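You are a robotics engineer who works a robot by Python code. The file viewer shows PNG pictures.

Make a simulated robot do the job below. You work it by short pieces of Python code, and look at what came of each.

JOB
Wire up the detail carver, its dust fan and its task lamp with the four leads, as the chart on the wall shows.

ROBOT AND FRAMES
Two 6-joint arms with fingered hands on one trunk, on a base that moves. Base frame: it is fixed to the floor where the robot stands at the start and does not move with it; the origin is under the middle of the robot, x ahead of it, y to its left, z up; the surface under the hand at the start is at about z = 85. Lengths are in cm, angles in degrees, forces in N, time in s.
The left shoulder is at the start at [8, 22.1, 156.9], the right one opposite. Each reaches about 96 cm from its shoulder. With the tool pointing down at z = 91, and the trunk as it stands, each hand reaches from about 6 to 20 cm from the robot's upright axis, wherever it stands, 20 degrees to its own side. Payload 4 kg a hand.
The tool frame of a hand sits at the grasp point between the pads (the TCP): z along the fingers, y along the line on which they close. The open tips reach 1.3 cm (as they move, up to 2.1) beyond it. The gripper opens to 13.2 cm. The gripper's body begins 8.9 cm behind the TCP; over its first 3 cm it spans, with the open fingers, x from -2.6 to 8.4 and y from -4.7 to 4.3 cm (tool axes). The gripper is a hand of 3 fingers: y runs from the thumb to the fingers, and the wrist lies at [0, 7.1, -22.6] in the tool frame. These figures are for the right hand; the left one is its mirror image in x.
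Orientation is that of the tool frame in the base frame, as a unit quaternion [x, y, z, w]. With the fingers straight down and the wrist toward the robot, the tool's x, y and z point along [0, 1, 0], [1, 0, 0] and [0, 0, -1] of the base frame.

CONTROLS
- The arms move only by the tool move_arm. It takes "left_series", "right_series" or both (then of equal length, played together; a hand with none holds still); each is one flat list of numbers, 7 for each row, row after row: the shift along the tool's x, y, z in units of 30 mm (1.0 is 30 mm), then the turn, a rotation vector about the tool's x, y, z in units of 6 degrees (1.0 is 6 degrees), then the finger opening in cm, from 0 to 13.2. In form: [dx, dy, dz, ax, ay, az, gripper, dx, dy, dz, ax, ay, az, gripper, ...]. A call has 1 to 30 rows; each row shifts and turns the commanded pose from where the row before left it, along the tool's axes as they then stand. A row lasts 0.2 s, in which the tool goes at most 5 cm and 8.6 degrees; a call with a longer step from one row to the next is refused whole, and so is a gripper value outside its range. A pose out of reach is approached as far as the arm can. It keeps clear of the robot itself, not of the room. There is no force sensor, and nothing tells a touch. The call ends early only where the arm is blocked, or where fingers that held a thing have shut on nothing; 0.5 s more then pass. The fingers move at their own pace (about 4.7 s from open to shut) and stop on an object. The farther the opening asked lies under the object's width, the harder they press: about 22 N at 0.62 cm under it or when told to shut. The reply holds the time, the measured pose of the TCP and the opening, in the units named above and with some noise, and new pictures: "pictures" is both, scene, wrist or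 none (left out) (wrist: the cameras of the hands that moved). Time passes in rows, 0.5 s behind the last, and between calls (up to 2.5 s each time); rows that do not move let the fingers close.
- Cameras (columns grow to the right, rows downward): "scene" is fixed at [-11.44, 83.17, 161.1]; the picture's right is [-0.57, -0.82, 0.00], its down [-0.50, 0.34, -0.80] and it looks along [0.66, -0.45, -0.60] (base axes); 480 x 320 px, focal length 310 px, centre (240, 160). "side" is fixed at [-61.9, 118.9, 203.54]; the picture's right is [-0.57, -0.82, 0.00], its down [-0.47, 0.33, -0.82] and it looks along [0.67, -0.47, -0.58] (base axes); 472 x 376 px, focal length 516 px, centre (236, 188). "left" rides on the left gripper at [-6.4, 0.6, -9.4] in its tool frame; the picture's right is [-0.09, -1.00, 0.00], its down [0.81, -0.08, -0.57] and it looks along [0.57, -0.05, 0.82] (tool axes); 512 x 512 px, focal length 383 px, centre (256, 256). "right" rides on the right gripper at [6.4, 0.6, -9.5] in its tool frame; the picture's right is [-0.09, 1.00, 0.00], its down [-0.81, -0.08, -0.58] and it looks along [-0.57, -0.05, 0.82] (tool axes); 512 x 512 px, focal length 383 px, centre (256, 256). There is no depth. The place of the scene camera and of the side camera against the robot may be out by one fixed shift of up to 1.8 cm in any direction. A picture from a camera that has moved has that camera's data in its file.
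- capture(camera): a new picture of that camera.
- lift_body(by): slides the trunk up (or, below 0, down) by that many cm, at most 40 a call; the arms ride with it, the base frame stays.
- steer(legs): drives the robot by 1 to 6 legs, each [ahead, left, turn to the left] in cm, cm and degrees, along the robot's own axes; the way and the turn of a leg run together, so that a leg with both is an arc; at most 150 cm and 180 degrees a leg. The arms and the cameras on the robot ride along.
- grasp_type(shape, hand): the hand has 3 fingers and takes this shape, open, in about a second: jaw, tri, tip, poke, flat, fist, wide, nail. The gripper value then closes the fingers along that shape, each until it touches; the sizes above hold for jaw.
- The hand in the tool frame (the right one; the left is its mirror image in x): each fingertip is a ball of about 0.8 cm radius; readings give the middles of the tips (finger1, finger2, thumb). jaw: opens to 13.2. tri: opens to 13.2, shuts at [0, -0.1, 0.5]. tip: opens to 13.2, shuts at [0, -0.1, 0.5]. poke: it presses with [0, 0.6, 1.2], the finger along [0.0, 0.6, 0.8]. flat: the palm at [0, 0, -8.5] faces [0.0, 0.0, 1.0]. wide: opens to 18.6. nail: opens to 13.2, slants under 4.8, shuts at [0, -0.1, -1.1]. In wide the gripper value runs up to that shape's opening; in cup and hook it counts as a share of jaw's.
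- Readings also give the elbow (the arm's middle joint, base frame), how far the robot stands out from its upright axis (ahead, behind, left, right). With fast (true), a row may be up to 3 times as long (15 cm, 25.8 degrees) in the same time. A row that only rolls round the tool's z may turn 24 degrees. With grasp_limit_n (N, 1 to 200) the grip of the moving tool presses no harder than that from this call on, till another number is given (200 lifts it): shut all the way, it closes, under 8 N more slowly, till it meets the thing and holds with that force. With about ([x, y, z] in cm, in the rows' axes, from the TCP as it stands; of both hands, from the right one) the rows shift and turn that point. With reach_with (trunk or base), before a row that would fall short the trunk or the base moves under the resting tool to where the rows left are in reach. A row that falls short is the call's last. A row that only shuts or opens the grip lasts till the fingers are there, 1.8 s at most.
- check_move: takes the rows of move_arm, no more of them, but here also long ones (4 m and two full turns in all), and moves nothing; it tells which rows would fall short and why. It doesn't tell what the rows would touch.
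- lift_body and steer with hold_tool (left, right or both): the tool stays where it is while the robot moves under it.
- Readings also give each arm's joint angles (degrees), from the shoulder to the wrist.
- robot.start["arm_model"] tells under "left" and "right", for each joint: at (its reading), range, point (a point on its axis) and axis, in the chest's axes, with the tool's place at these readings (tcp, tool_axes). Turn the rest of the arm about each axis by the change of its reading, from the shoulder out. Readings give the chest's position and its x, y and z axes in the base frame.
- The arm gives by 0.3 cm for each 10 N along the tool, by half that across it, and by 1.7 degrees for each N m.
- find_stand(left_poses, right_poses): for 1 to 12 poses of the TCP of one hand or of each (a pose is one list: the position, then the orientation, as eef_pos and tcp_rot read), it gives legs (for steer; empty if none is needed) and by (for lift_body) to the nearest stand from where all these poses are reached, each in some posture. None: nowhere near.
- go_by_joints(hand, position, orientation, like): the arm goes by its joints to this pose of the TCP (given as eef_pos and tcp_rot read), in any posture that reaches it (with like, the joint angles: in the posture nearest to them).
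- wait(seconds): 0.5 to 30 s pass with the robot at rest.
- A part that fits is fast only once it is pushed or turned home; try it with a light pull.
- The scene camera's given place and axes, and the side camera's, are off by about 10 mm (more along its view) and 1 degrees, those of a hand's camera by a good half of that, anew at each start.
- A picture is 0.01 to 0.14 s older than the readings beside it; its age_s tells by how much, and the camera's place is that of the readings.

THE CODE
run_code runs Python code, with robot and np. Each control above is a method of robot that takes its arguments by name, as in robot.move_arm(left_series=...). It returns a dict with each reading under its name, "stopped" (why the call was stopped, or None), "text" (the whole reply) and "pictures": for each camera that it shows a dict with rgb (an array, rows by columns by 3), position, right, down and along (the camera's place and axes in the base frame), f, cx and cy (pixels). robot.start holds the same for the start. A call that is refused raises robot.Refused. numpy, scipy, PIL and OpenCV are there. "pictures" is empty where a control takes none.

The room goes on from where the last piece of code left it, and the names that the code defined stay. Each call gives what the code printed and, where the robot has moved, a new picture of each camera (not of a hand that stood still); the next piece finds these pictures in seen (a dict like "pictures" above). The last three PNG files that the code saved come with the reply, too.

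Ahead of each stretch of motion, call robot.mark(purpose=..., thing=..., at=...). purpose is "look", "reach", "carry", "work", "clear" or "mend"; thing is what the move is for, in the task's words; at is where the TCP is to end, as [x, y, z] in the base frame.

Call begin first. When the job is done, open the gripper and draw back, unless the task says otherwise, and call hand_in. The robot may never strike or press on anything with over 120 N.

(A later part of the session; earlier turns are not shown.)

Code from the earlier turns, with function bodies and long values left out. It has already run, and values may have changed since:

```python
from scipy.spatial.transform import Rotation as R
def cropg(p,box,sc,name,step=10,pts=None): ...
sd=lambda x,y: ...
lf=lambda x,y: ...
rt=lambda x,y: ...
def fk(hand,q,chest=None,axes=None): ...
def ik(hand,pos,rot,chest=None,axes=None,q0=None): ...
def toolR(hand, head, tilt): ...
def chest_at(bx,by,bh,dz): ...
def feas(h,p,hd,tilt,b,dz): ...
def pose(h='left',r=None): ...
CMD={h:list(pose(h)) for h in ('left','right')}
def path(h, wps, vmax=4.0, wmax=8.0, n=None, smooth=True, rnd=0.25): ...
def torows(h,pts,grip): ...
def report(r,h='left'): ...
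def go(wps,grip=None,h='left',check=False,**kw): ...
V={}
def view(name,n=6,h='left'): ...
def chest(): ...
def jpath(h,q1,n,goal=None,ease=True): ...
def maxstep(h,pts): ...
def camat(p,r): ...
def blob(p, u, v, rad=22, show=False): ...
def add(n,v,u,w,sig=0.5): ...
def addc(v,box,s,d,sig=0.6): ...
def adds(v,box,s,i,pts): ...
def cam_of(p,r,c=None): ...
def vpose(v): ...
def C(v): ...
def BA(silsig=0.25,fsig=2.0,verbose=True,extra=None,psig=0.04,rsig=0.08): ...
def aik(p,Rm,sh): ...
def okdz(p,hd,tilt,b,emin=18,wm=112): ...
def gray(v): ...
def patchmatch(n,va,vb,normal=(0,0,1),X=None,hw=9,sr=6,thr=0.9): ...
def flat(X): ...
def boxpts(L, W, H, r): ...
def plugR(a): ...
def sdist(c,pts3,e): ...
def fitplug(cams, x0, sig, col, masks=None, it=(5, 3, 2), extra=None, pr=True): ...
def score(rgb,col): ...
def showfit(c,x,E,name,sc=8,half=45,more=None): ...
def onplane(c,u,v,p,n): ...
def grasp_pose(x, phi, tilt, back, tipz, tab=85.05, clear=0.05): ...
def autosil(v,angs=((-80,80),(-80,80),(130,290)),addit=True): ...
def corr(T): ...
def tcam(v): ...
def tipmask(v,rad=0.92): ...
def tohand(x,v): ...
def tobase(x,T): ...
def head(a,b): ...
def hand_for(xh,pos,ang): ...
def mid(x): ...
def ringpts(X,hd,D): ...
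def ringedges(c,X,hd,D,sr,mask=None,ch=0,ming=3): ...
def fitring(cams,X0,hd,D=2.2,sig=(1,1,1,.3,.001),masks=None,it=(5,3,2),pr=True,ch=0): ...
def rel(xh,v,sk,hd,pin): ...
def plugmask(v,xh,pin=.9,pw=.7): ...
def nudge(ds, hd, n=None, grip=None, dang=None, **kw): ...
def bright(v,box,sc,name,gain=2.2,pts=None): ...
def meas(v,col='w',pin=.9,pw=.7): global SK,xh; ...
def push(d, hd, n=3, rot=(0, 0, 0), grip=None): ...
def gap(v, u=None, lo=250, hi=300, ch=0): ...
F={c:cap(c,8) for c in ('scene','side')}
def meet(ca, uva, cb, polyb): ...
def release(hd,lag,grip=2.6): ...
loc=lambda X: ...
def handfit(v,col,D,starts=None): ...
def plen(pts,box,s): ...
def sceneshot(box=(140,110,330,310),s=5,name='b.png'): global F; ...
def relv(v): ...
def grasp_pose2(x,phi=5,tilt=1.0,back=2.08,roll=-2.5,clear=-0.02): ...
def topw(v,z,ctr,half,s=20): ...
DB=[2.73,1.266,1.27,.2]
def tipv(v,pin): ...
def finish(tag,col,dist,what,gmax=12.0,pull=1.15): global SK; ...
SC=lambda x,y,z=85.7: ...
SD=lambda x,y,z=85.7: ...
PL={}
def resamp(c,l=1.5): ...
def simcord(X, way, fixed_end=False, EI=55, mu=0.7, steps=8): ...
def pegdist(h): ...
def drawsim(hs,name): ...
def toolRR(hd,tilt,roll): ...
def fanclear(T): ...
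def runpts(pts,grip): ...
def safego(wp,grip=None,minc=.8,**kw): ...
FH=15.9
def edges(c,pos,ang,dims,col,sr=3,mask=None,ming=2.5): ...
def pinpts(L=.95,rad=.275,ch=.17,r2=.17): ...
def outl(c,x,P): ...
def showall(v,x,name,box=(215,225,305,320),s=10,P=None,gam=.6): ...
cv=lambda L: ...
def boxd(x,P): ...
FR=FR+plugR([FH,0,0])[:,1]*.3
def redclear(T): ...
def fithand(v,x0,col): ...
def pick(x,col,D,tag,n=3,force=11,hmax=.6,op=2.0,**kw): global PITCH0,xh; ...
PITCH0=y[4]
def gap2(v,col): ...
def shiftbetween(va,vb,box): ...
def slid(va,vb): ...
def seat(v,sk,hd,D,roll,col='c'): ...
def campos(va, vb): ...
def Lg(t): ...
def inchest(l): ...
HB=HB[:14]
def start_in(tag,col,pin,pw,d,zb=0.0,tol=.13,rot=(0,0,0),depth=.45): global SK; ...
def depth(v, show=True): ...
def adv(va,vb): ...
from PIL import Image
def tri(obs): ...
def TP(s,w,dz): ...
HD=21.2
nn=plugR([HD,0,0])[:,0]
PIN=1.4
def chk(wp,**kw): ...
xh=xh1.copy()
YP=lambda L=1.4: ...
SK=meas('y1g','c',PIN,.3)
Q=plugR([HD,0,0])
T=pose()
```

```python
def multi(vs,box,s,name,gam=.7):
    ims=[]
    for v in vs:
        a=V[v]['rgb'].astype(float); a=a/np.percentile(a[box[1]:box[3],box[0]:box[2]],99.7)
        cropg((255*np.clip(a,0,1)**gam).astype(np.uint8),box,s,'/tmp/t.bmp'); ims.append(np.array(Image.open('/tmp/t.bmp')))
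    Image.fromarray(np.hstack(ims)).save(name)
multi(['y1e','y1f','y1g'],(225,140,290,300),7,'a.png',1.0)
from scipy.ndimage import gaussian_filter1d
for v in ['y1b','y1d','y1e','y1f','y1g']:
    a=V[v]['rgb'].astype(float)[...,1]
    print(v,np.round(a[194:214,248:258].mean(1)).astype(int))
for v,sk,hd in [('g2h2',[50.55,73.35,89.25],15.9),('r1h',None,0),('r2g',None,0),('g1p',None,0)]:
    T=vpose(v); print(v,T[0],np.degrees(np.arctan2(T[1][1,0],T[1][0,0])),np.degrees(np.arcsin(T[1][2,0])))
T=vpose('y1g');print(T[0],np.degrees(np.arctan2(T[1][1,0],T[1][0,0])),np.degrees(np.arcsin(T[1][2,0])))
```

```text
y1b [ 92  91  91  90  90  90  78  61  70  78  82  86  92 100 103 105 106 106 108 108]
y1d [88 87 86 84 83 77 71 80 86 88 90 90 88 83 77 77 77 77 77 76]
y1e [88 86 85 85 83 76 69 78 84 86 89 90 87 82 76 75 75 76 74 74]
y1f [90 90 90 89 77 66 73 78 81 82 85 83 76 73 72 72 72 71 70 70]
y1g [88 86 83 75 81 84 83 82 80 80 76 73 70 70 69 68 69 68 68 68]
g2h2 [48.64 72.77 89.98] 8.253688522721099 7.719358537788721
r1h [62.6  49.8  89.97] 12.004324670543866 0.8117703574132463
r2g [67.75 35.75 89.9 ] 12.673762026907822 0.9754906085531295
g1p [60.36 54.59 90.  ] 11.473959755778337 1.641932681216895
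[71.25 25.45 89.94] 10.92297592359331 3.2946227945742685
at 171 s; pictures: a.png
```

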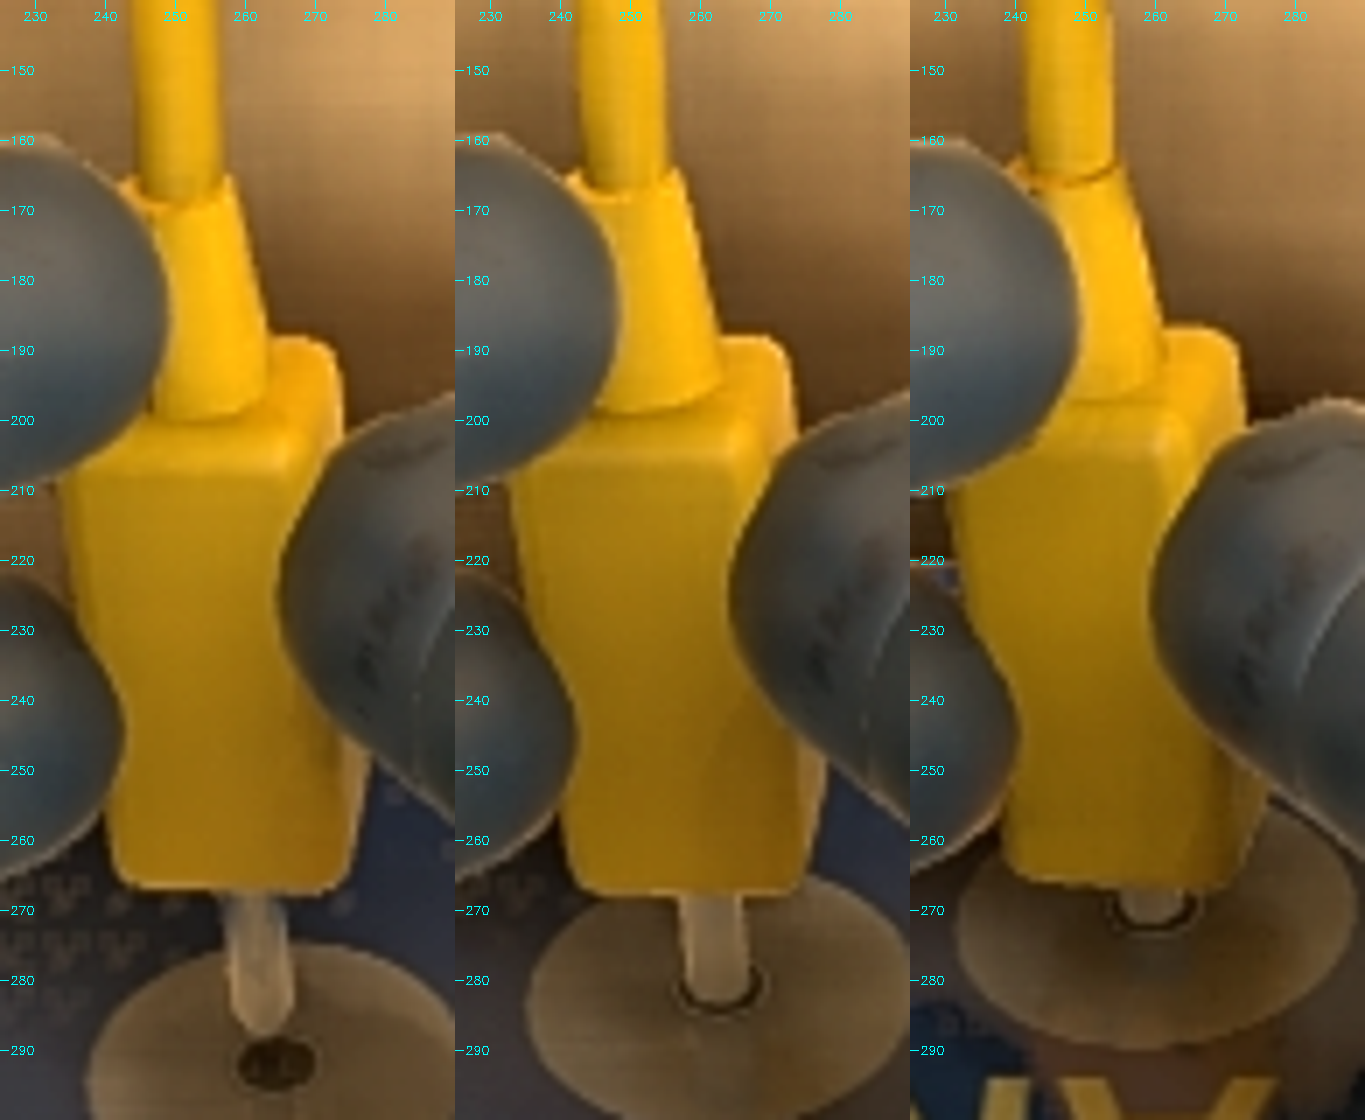

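```python
r=nudge([(.08,.03,.07),(.2,.04,.1),(.35,.04,.1)],HD)
SK=meas('y1h','c',PIN,.3); print('lag',plugR([HD,0,0]).T@(pose()[0]-CMD['left'][0])); depth('y1h'); adv('y1g','y1h')
```

```text
t 171.8 stop None pos [71.8  25.54 89.89] err [-0.84 -0.44 -0.08] rot err [-0.28  0.83 -0.2 ] grip 0.88 q [-9.1, 25.5, 0.0, 53.4, -34.6, -89.8, -65.6] chest [11.78, 5.66, 155.38]
[ 1.79  0.35 -0.72 11.67 -3.05 14.52  2.73  1.27  1.26  0.2 ] +- [0.05 0.02 0.06 0.41 1.33 1.49 0.01 0.01 0.01 0.  ] med 0.16 [51]
ring [73.604, 26.171, 89.284, 21.203, 2.2] +- [0.15 0.03 0.16 0.3  0.  ] med 0.09 [20]
tip in socket axes (in,left,up) [ 1.35  0.05 -0.05] face [-0.05  0.03 -0.03] angles [ 1.12 -0.65  9.82]
lag [-0.94 -0.11 -0.08]
edge [ 4.9 -0.9] face [-1.8 -8. ] went in by cm 0.364
at 172 s; pictures: scene, left, side, a.png, b.png
```

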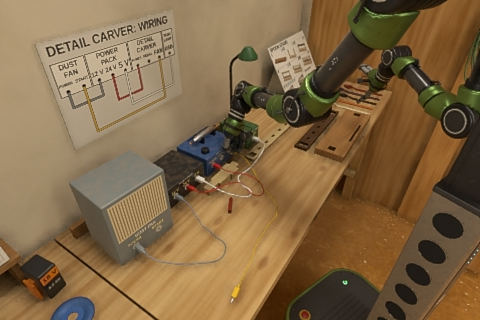

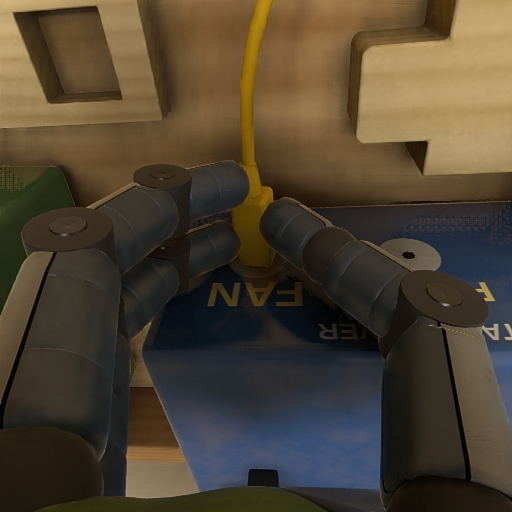

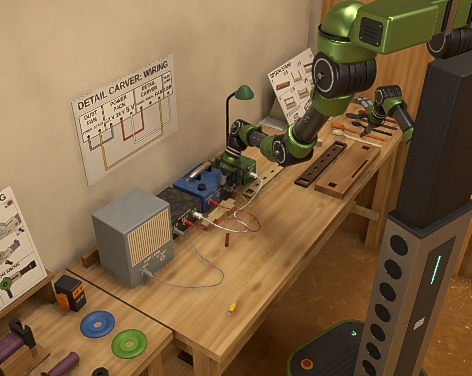

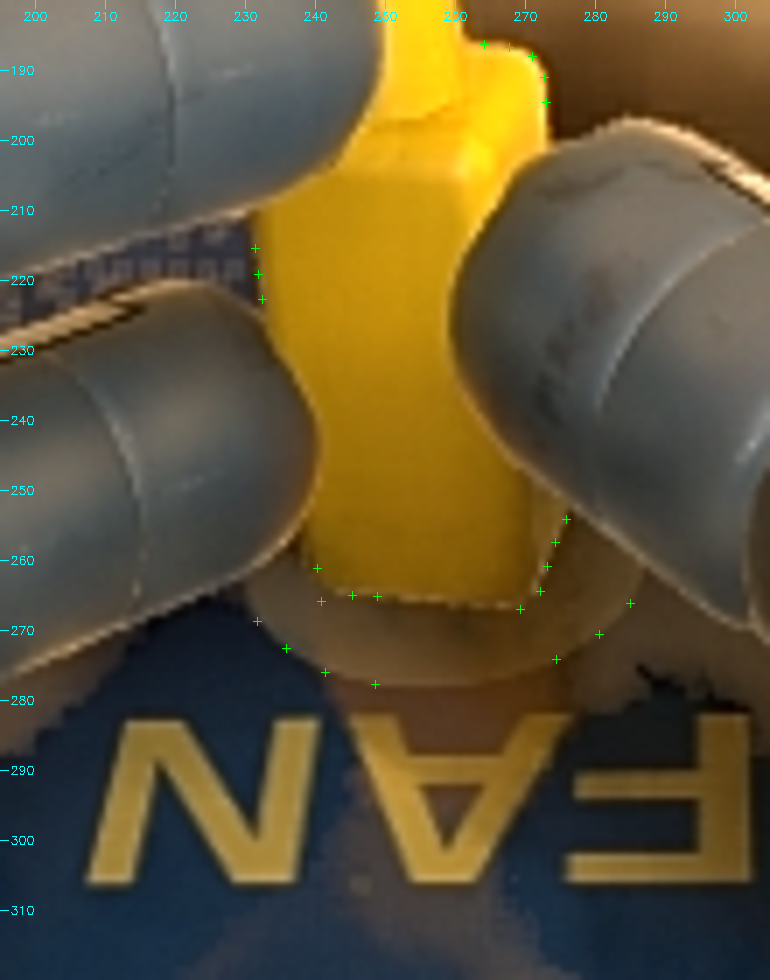

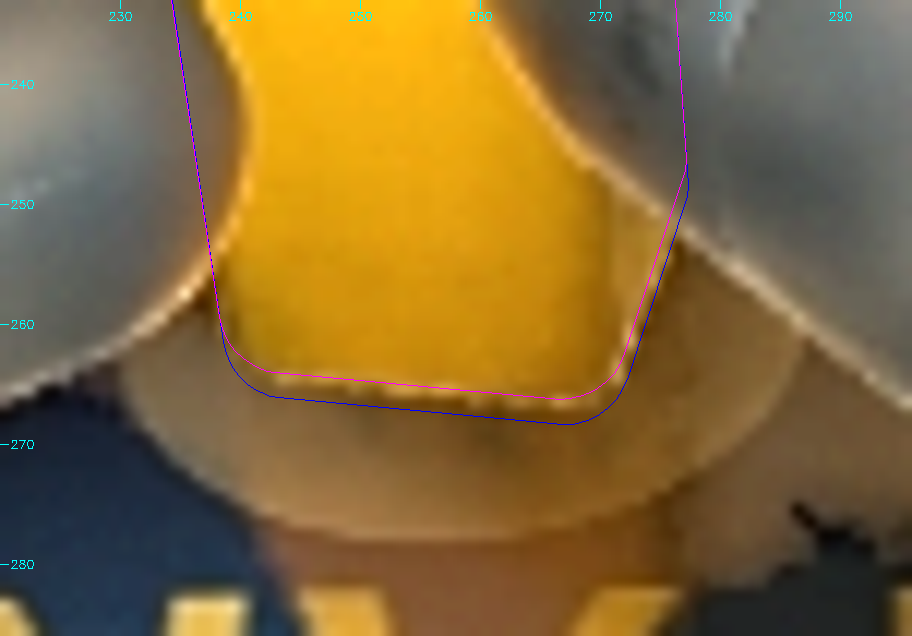

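```python
r=nudge([(.1,0,0),(.22,0,0)],HD)
SK=meas('y1i','c',PIN,.3); print('lag',plugR([HD,0,0]).T@(pose()[0]-CMD['left'][0])); depth('y1i'); adv('y1h','y1i')
```

```text
t 172.4 stop None pos [71.67 25.59 90.2 ] err [-1.17 -0.47  0.23] rot err [-0.17  0.95 -0.32] grip 0.88 q [-9.0, 25.6, 0.0, 53.3, -34.6, -89.7, -65.8] chest [11.79, 5.62, 155.38]
[ 1.78  0.3  -0.73 11.44 -3.13 15.84  2.73  1.27  1.26  0.2 ] +- [0.05 0.01 0.06 0.39 1.3  1.5  0.01 0.01 0.01 0.  ] med 0.1 [48]
ring [73.639, 26.188, 89.361, 21.213, 2.2] +- [0.18 0.04 0.2  0.3  0.  ] med 0.08 [19]
tip in socket axes (in,left,up) [1.18 0.09 0.17] face [-0.22  0.07  0.19] angles [ 0.77 -0.78 11.3 ]
lag [-1.26 -0.02  0.23]
edge [-1.1 -0.7] face [-1.7 -1.4] went in by cm 0.036
at 173 s; pictures: scene, side, a.png, b.png
```

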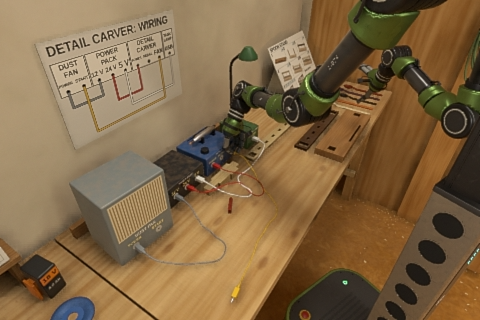

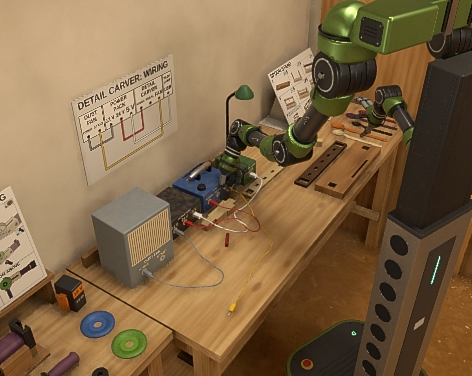

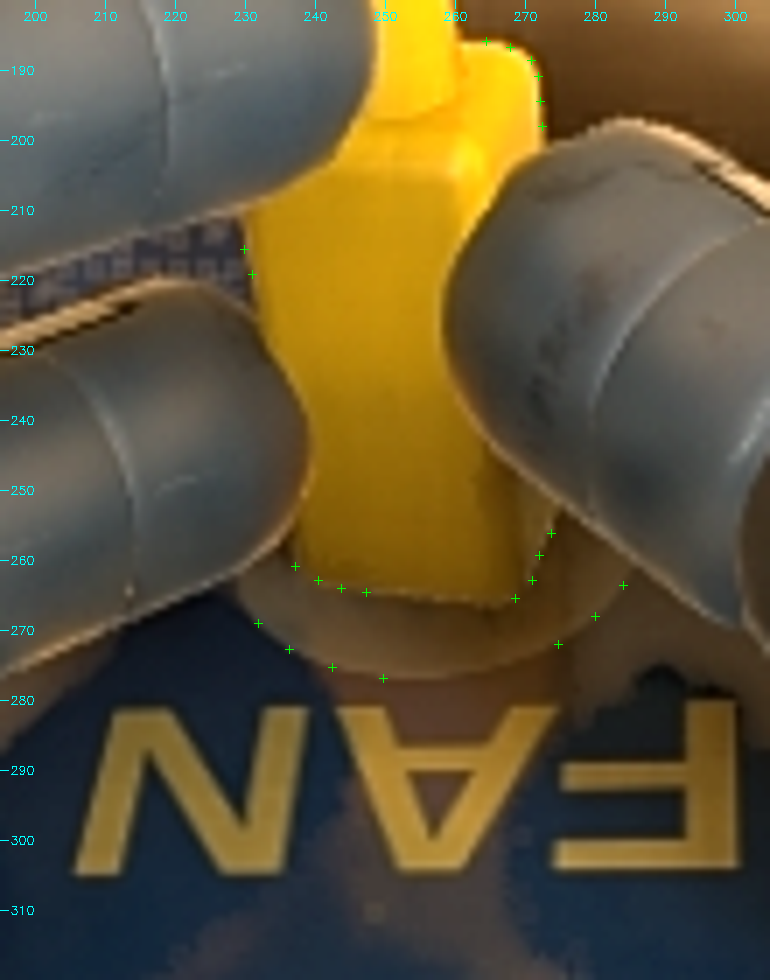

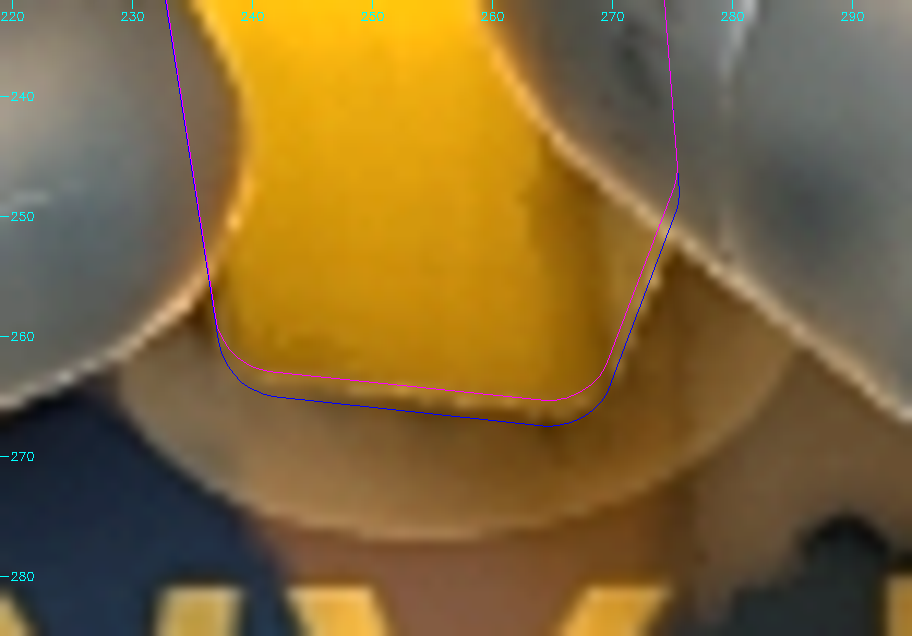

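```python
robot.mark(purpose='work',thing='light pull on the yellow plug in the carver FAN socket',at=(pose()[0]-nn*.3).tolist())
r=push((-1.58,0,0),HD,n=4)
SK=meas('y1j','c',PIN,.3); depth('y1j'); adv('y1i','y1j')
```

```text
t 174.0 stop None pos [71.63 25.58 89.95] err [ 0.26  0.09 -0.02] rot err [-0.08 -0.18  0.07] grip 0.88 q [-9.4, 23.6, 0.0, 56.8, -34.8, -90.6, -65.4] chest [12.32, 6.11, 155.39]
lag in socket axes [ 0.28 -0.01 -0.02]
[ 1.9   0.35 -0.78 11.35 -3.09 16.75  2.73  1.27  1.26  0.2 ] +- [0.05 0.01 0.06 0.35 1.23 1.44 0.01 0.01 0.01 0.  ] med 0.1 [47]
ring [73.564, 26.236, 89.271, 21.195, 2.2] +- [0.13 0.03 0.14 0.29 0.  ] med 0.1 [20]
tip in socket axes (in,left,up) [1.34 0.07 0.03] face [-0.06  0.04  0.02] angles [ 1.07  0.35 11.88]
edge [0.  1.7] face [1.5 2.4] went in by cm -0.036
at 174 s; pictures: scene, right, side, a.png, b.png
```

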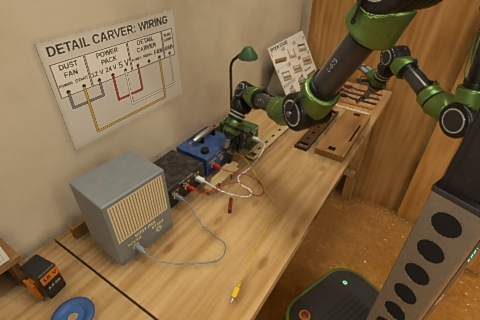

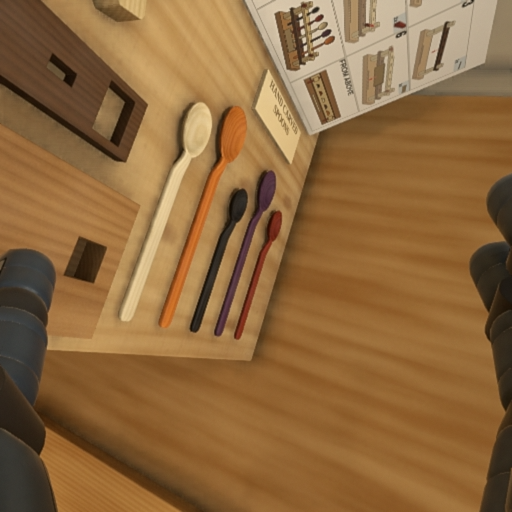

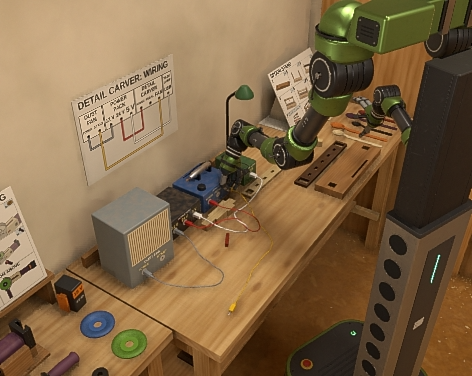

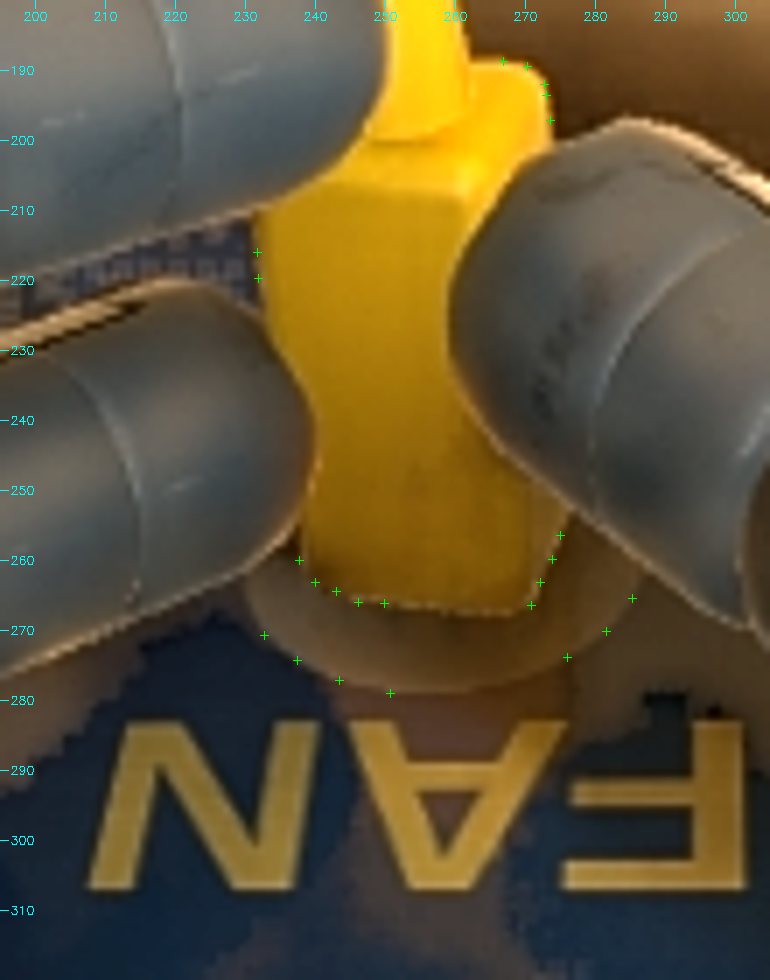

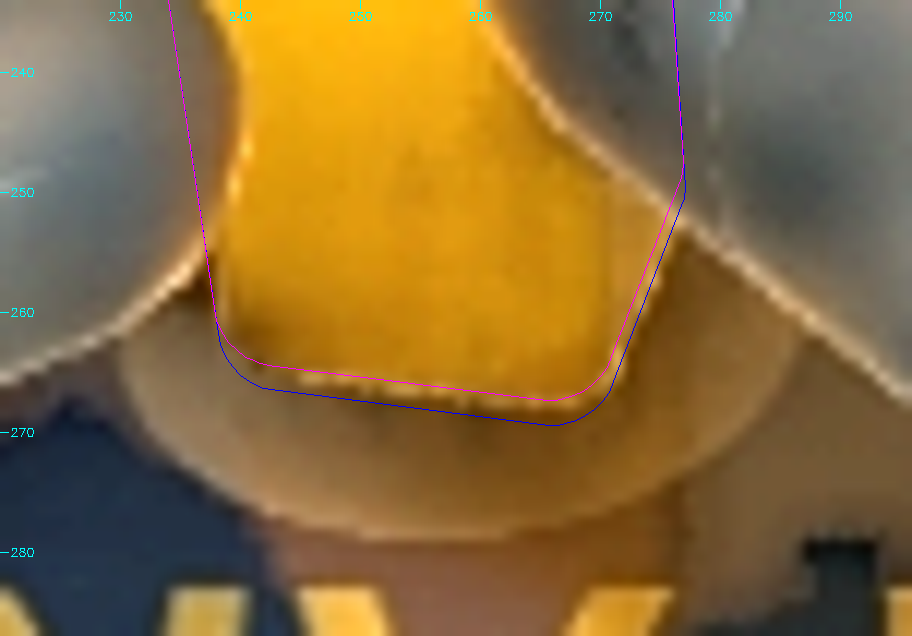

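```python
r=release(HD,.15,2.5)
p0,r0=CMD['left']
Gp=grasp_pose2(PL['y2'],phi=7,tilt=5,back=3,roll=-9,clear=2.7)
wp=[(p0-r0[:,2]*3-nn*.5,r0),(p0+[0,0,5.5]-nn*6,r0),(np.array([45,40,95.]),toolRR(55,4,-10)),(np.array([31,51,92.]),toolRR(98,5,-12)),Gp]
robot.mark(purpose='reach',thing='second plug of the yellow lead',at=Gp[0].tolist())
r=safego(wp,grip=2.5,vmax=3.6,wmax=8.4)
if r is not None:
    view('y2p'); Image.fromarray(C('y2p')['rgb']).resize((1024,1024),Image.BICUBIC).save('a.png'); sceneshot()
```

```text
t 175.2 stop None pos [71.46 25.59 89.86] err [-0.05  0.05 -0.11] rot err [ 0.02 -0.05  0.07] grip 2.56 q [-9.5, 23.5, 0.0, 56.7, -34.8, -90.4, -65.3] chest [12.16, 6.05, 155.39]
19 every row is in reach fan (np.float64(18.52), 3)
t 179.6 stop None pos [25.71 56.14 89.21] err [ 0.2   0.05 -0.04] rot err [-0.27  0.04 -0.14] grip 2.49 q [69.8, -13.1, 0.0, 100.4, -26.0, -105.6, -45.6] chest [12.0, 6.1, 155.48]
at 180 s; pictures: scene, left, side, a.png, b.png
```

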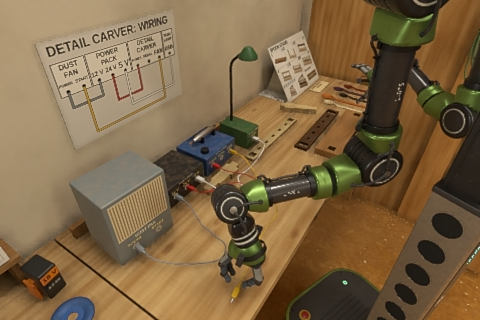

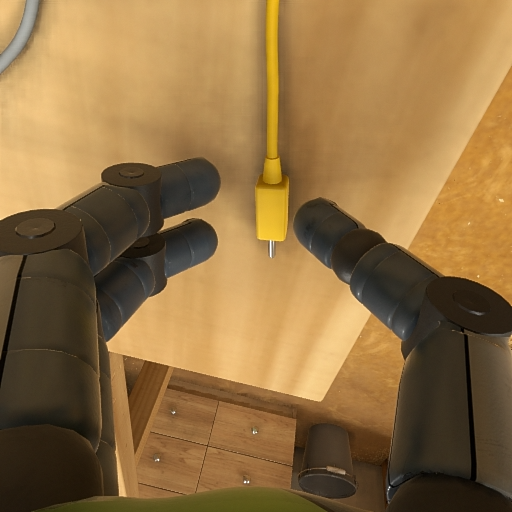

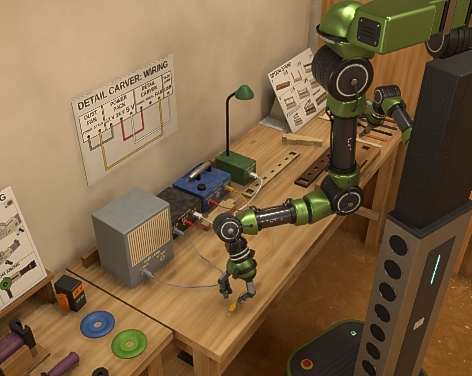

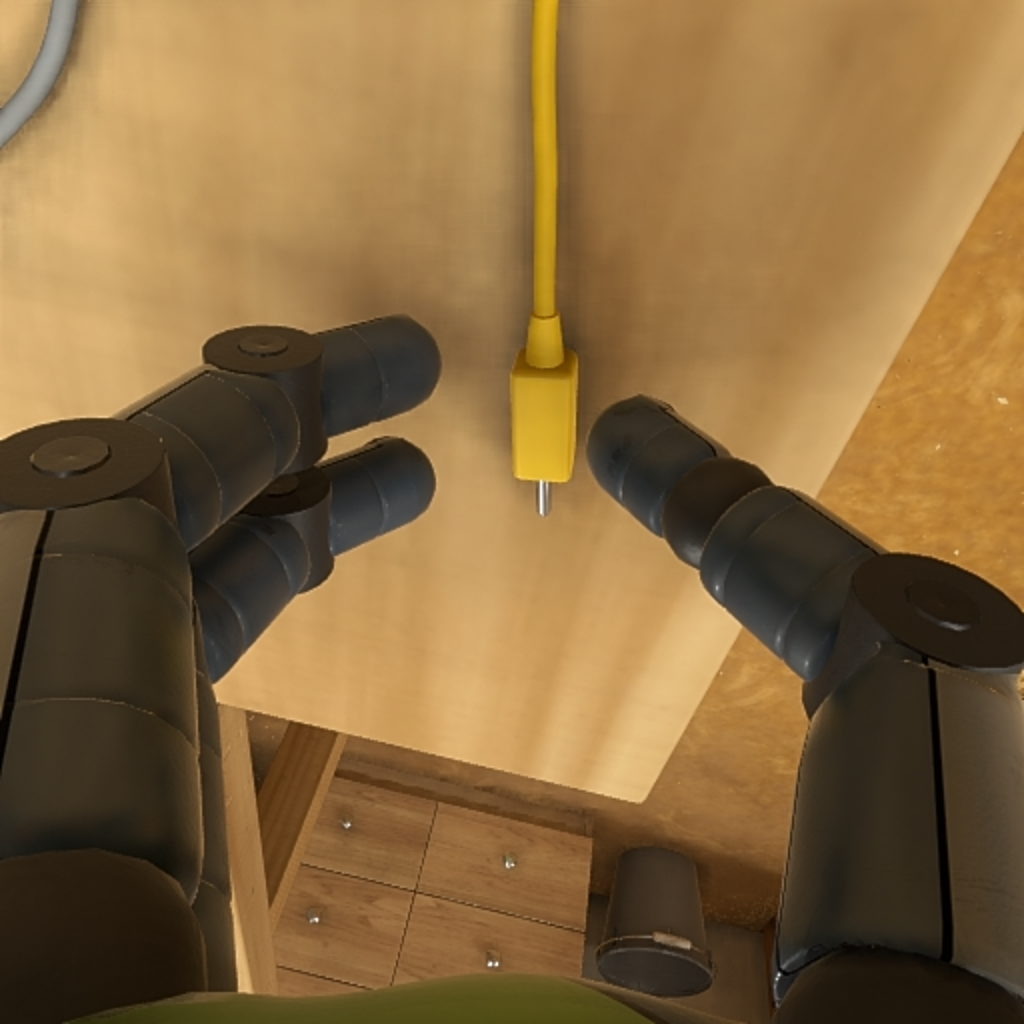

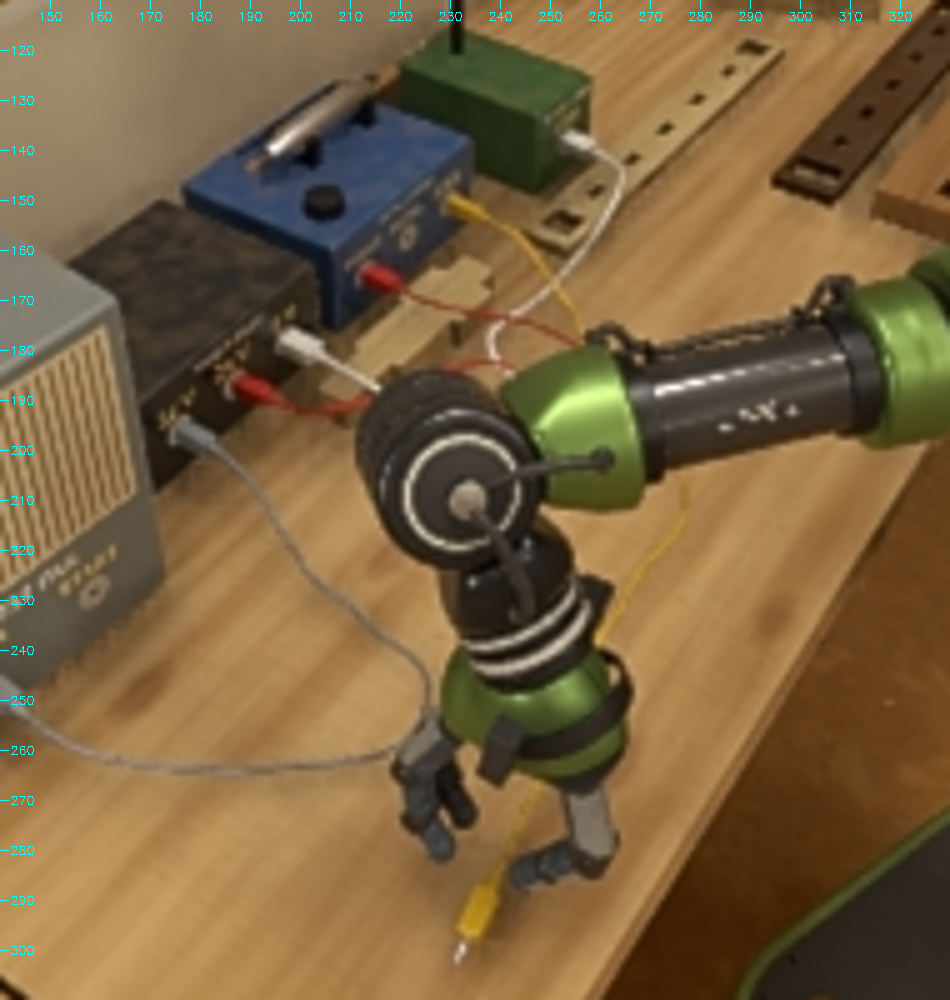

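```python
x,E=fitplug([C('y2p')],PL['y2'],[.8,.8,.1,10,.5,.5,.01,.01,.01,.005],'y',it=(12,8,5,3,2),masks=[tipmask('y2p')])
xc,E=fitplug([C('y2p')],np.r_[x[:6],DB],[.8,.8,.5,10,.5,.5,.01,.01,.01,.005],'c',it=(3,2,2),masks=[tipmask('y2p')])
showfit(C('y2p'),xc,E[0],'a.png',8,55)
SKf=np.array([52.8,65.6,89.25])
for t in (3,4,5,6,7,8):
    for ro in (0,4):
        xx=np.r_[1.8,.35,-.72,11,-t,6,DB]; T=hand_for(xx,SKf,(15.9,0,ro)); print(t,ro,fanclear(T))
print(fanclear(vpose('g2h2')),FR,FH,plugR([FH,0,0]).T@(SKf-FR))
G=grasp_pose2(xc,phi=7,tilt=6,back=2.15,roll=-2.8,clear=0); go([corr(G)],grip=1.9,n=3,check=True)
```

```text
[ 24.04  58.46  85.92 121.66  -0.07   0.63   2.73   1.29   1.27   0.2 ] +- [0.02 0.05 0.07 0.28 0.49 0.43 0.01 0.01 0.01 0.  ] med 0.28 [106]
[ 24.    58.59  85.66 122.2   -0.17   0.63   2.73   1.27   1.27   0.2 ] +- [0.02 0.05 0.07 0.24 0.49 0.4  0.01 0.01 0.01 0.  ] med 0.11 [123]
3 0 (np.float64(-0.59), 7)
3 4 (np.float64(-0.59), 7)
4 0 (np.float64(-0.4), 7)
4 4 (np.float64(-0.4), 7)
5 0 (np.float64(-0.21), 7)
5 4 (np.float64(-0.21), 7)
6 0 (np.float64(-0.02), 7)
6 4 (np.float64(-0.02), 7)
7 0 (np.float64(0.17), 7)
7 4 (np.float64(0.17), 7)
8 0 (np.float64(0.36), 7)
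8 4 (np.float64(0.36), 7)
(np.float64(0.34), 7) [54.38 60.52 85.1 ] 15.9 [-0.13  5.32  4.15]
3 every row is in reach
left fingertips at the last pose, as now bent (base frame): [[27.3, 56.4, 85.9], [26.3, 58.6, 86.2], [23.0, 55.7, 85.9]]
at 180 s; pictures: scene, side, a.png
```

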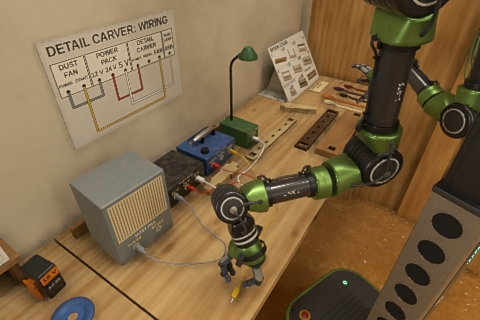

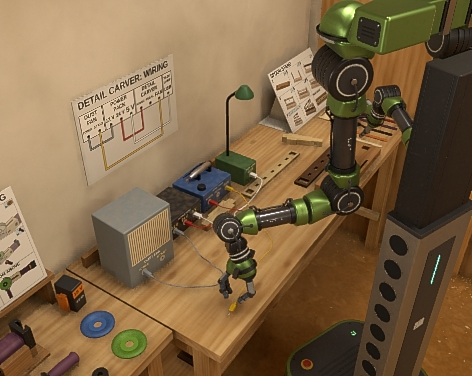

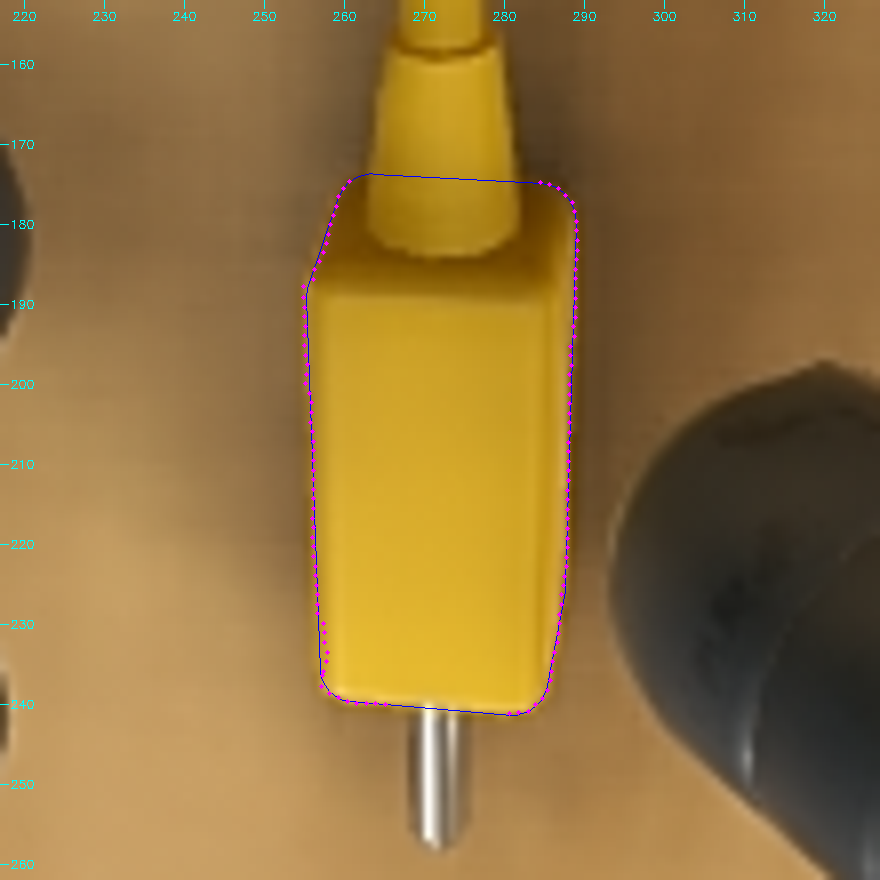

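```python
PL['y2']=xc.copy()
G=grasp_pose2(xc,phi=7,tilt=6,back=2.17,roll=-2.6,clear=-.06)
robot.mark(purpose='reach',thing='second plug of the yellow lead',at=G[0].tolist())
y=pick(xc,'y',DB,'y2',op=1.9,force=11,hmax=.5,phi=7,tilt=6,back=2.17,roll=-2.6,clear=-.06)
print(PITCH0)
```

```text
t 180.7 stop None pos [25.15 56.65 86.6 ] err [ 0.19 -0.    0.19] rot err [-0.32  0.27 -0.  ] grip 1.83 q [67.5, -9.1, 0.0, 91.1, -29.6, -106.2, -42.2] chest [12.04, 5.96, 155.3]
[ 2.1   0.16 -0.95  6.83 -6.34  3.6   2.73  1.27  1.27  0.2 ] +- [0.05 0.01 0.06 0.2  0.48 0.38 0.01 0.01 0.01 0.  ] med 0.13 [141]
[[-3.53 -1.36  0.18]
 [-1.08 -1.71  0.28]
 [-1.96  1.9   0.22]]
t 181.8 stop None pos [25.03 56.69 86.66] err [0.07 0.04 0.25] rot err [-0.32  0.27 -0.  ] grip 0.32 q [67.6, -9.2, 0.0, 91.3, -29.6, -106.3, -42.3] chest [12.02, 6.01, 155.3]
[[-1.24, 1.08, 0.57], [1.14, 1.06, 0.64], [0.0, -1.31, 0.39]]
in hand [ 1.99  0.44 -1.01  9.14 -6.77  5.95  2.73  1.26  1.27  0.2 ] score 48.2 tips [[-3.46, -0.98, 0.13], [-1.12, -1.31, 0.38], [-1.89, 1.21, 0.28]]
-6.336862603955191
at 182 s; pictures: scene, left, side, c.png
```

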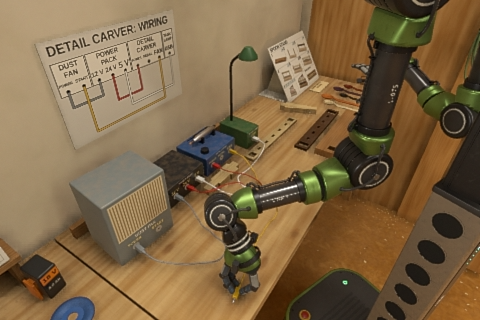

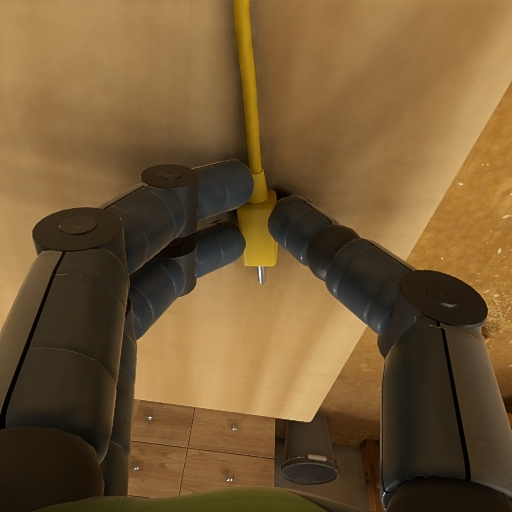

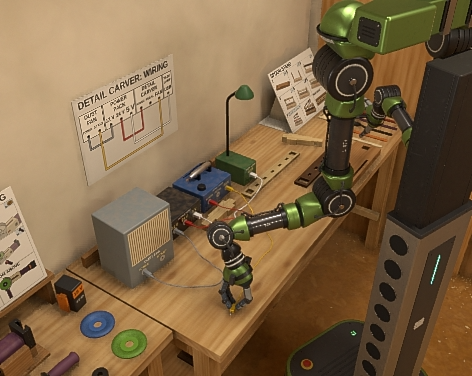

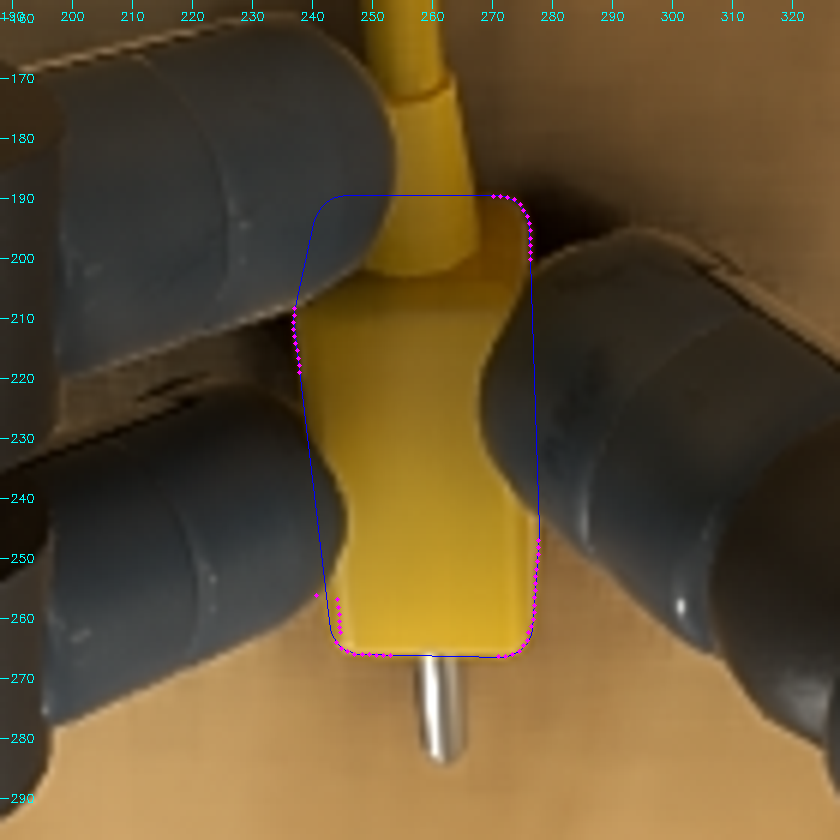

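```python
HD=15.9; nn=plugR([HD,0,0])[:,0]; lt=plugR([HD,0,0])[:,1]; SK=SKf.copy(); xh[4]=PITCH0
wp=[hand_for(xh,(24.6,57.6,89.5),(118,0,-4)),hand_for(xh,(31,58,96),(78,2,-8)),hand_for(xh,(39,60.5,96.5),(38,4,-6)),hand_for(xh,SK-nn*7.5+[0,0,3.5],(19,3,-3))]
robot.mark(purpose='carry',thing='yellow plug to the dust fan START socket',at=hand_for(xh,SK,(HD,1,0))[0].tolist())
print(chk(wp+[hand_for(xh,SK-nn*2.3,(HD,1,0)),hand_for(xh,SK+nn*1.2,(HD,1,0))],vmax=2.4),fanclear(hand_for(xh,SK,(HD,0.3,0))))
r=safego(wp,grip=0,vmax=2.4)
if r is not None:
    view('y2c'); xh1=fithand('y2c',xh,'y'); sceneshot(); cropg(F['side'],(150,160,310,320),6,'a.png')
```

```text
(21, 'every row is in reach') (np.float64(0.4), 7)
17 every row is in reach fan (np.float64(7.93), 0)
t 187.0 stop None pos [43.47 62.82 93.27] err [-0.06 -0.02 -0.15] rot err [ 0.08 -0.01  0.28] grip 0.18 q [55.7, -3.4, 0.0, 97.2, -17.5, -64.1, -128.3] chest [12.02, 6.17, 155.52]
in hand [ 2.03  0.43 -1.08 10.04 -5.92  8.76  2.73  1.27  1.27  0.2 ] score 37.8 tips [[-3.52, -0.88, 0.29], [-1.17, -1.3, 0.49], [-1.88, 1.17, 0.19]]
at 187 s; pictures: scene, left, side, c.png, b.png, a.png
```

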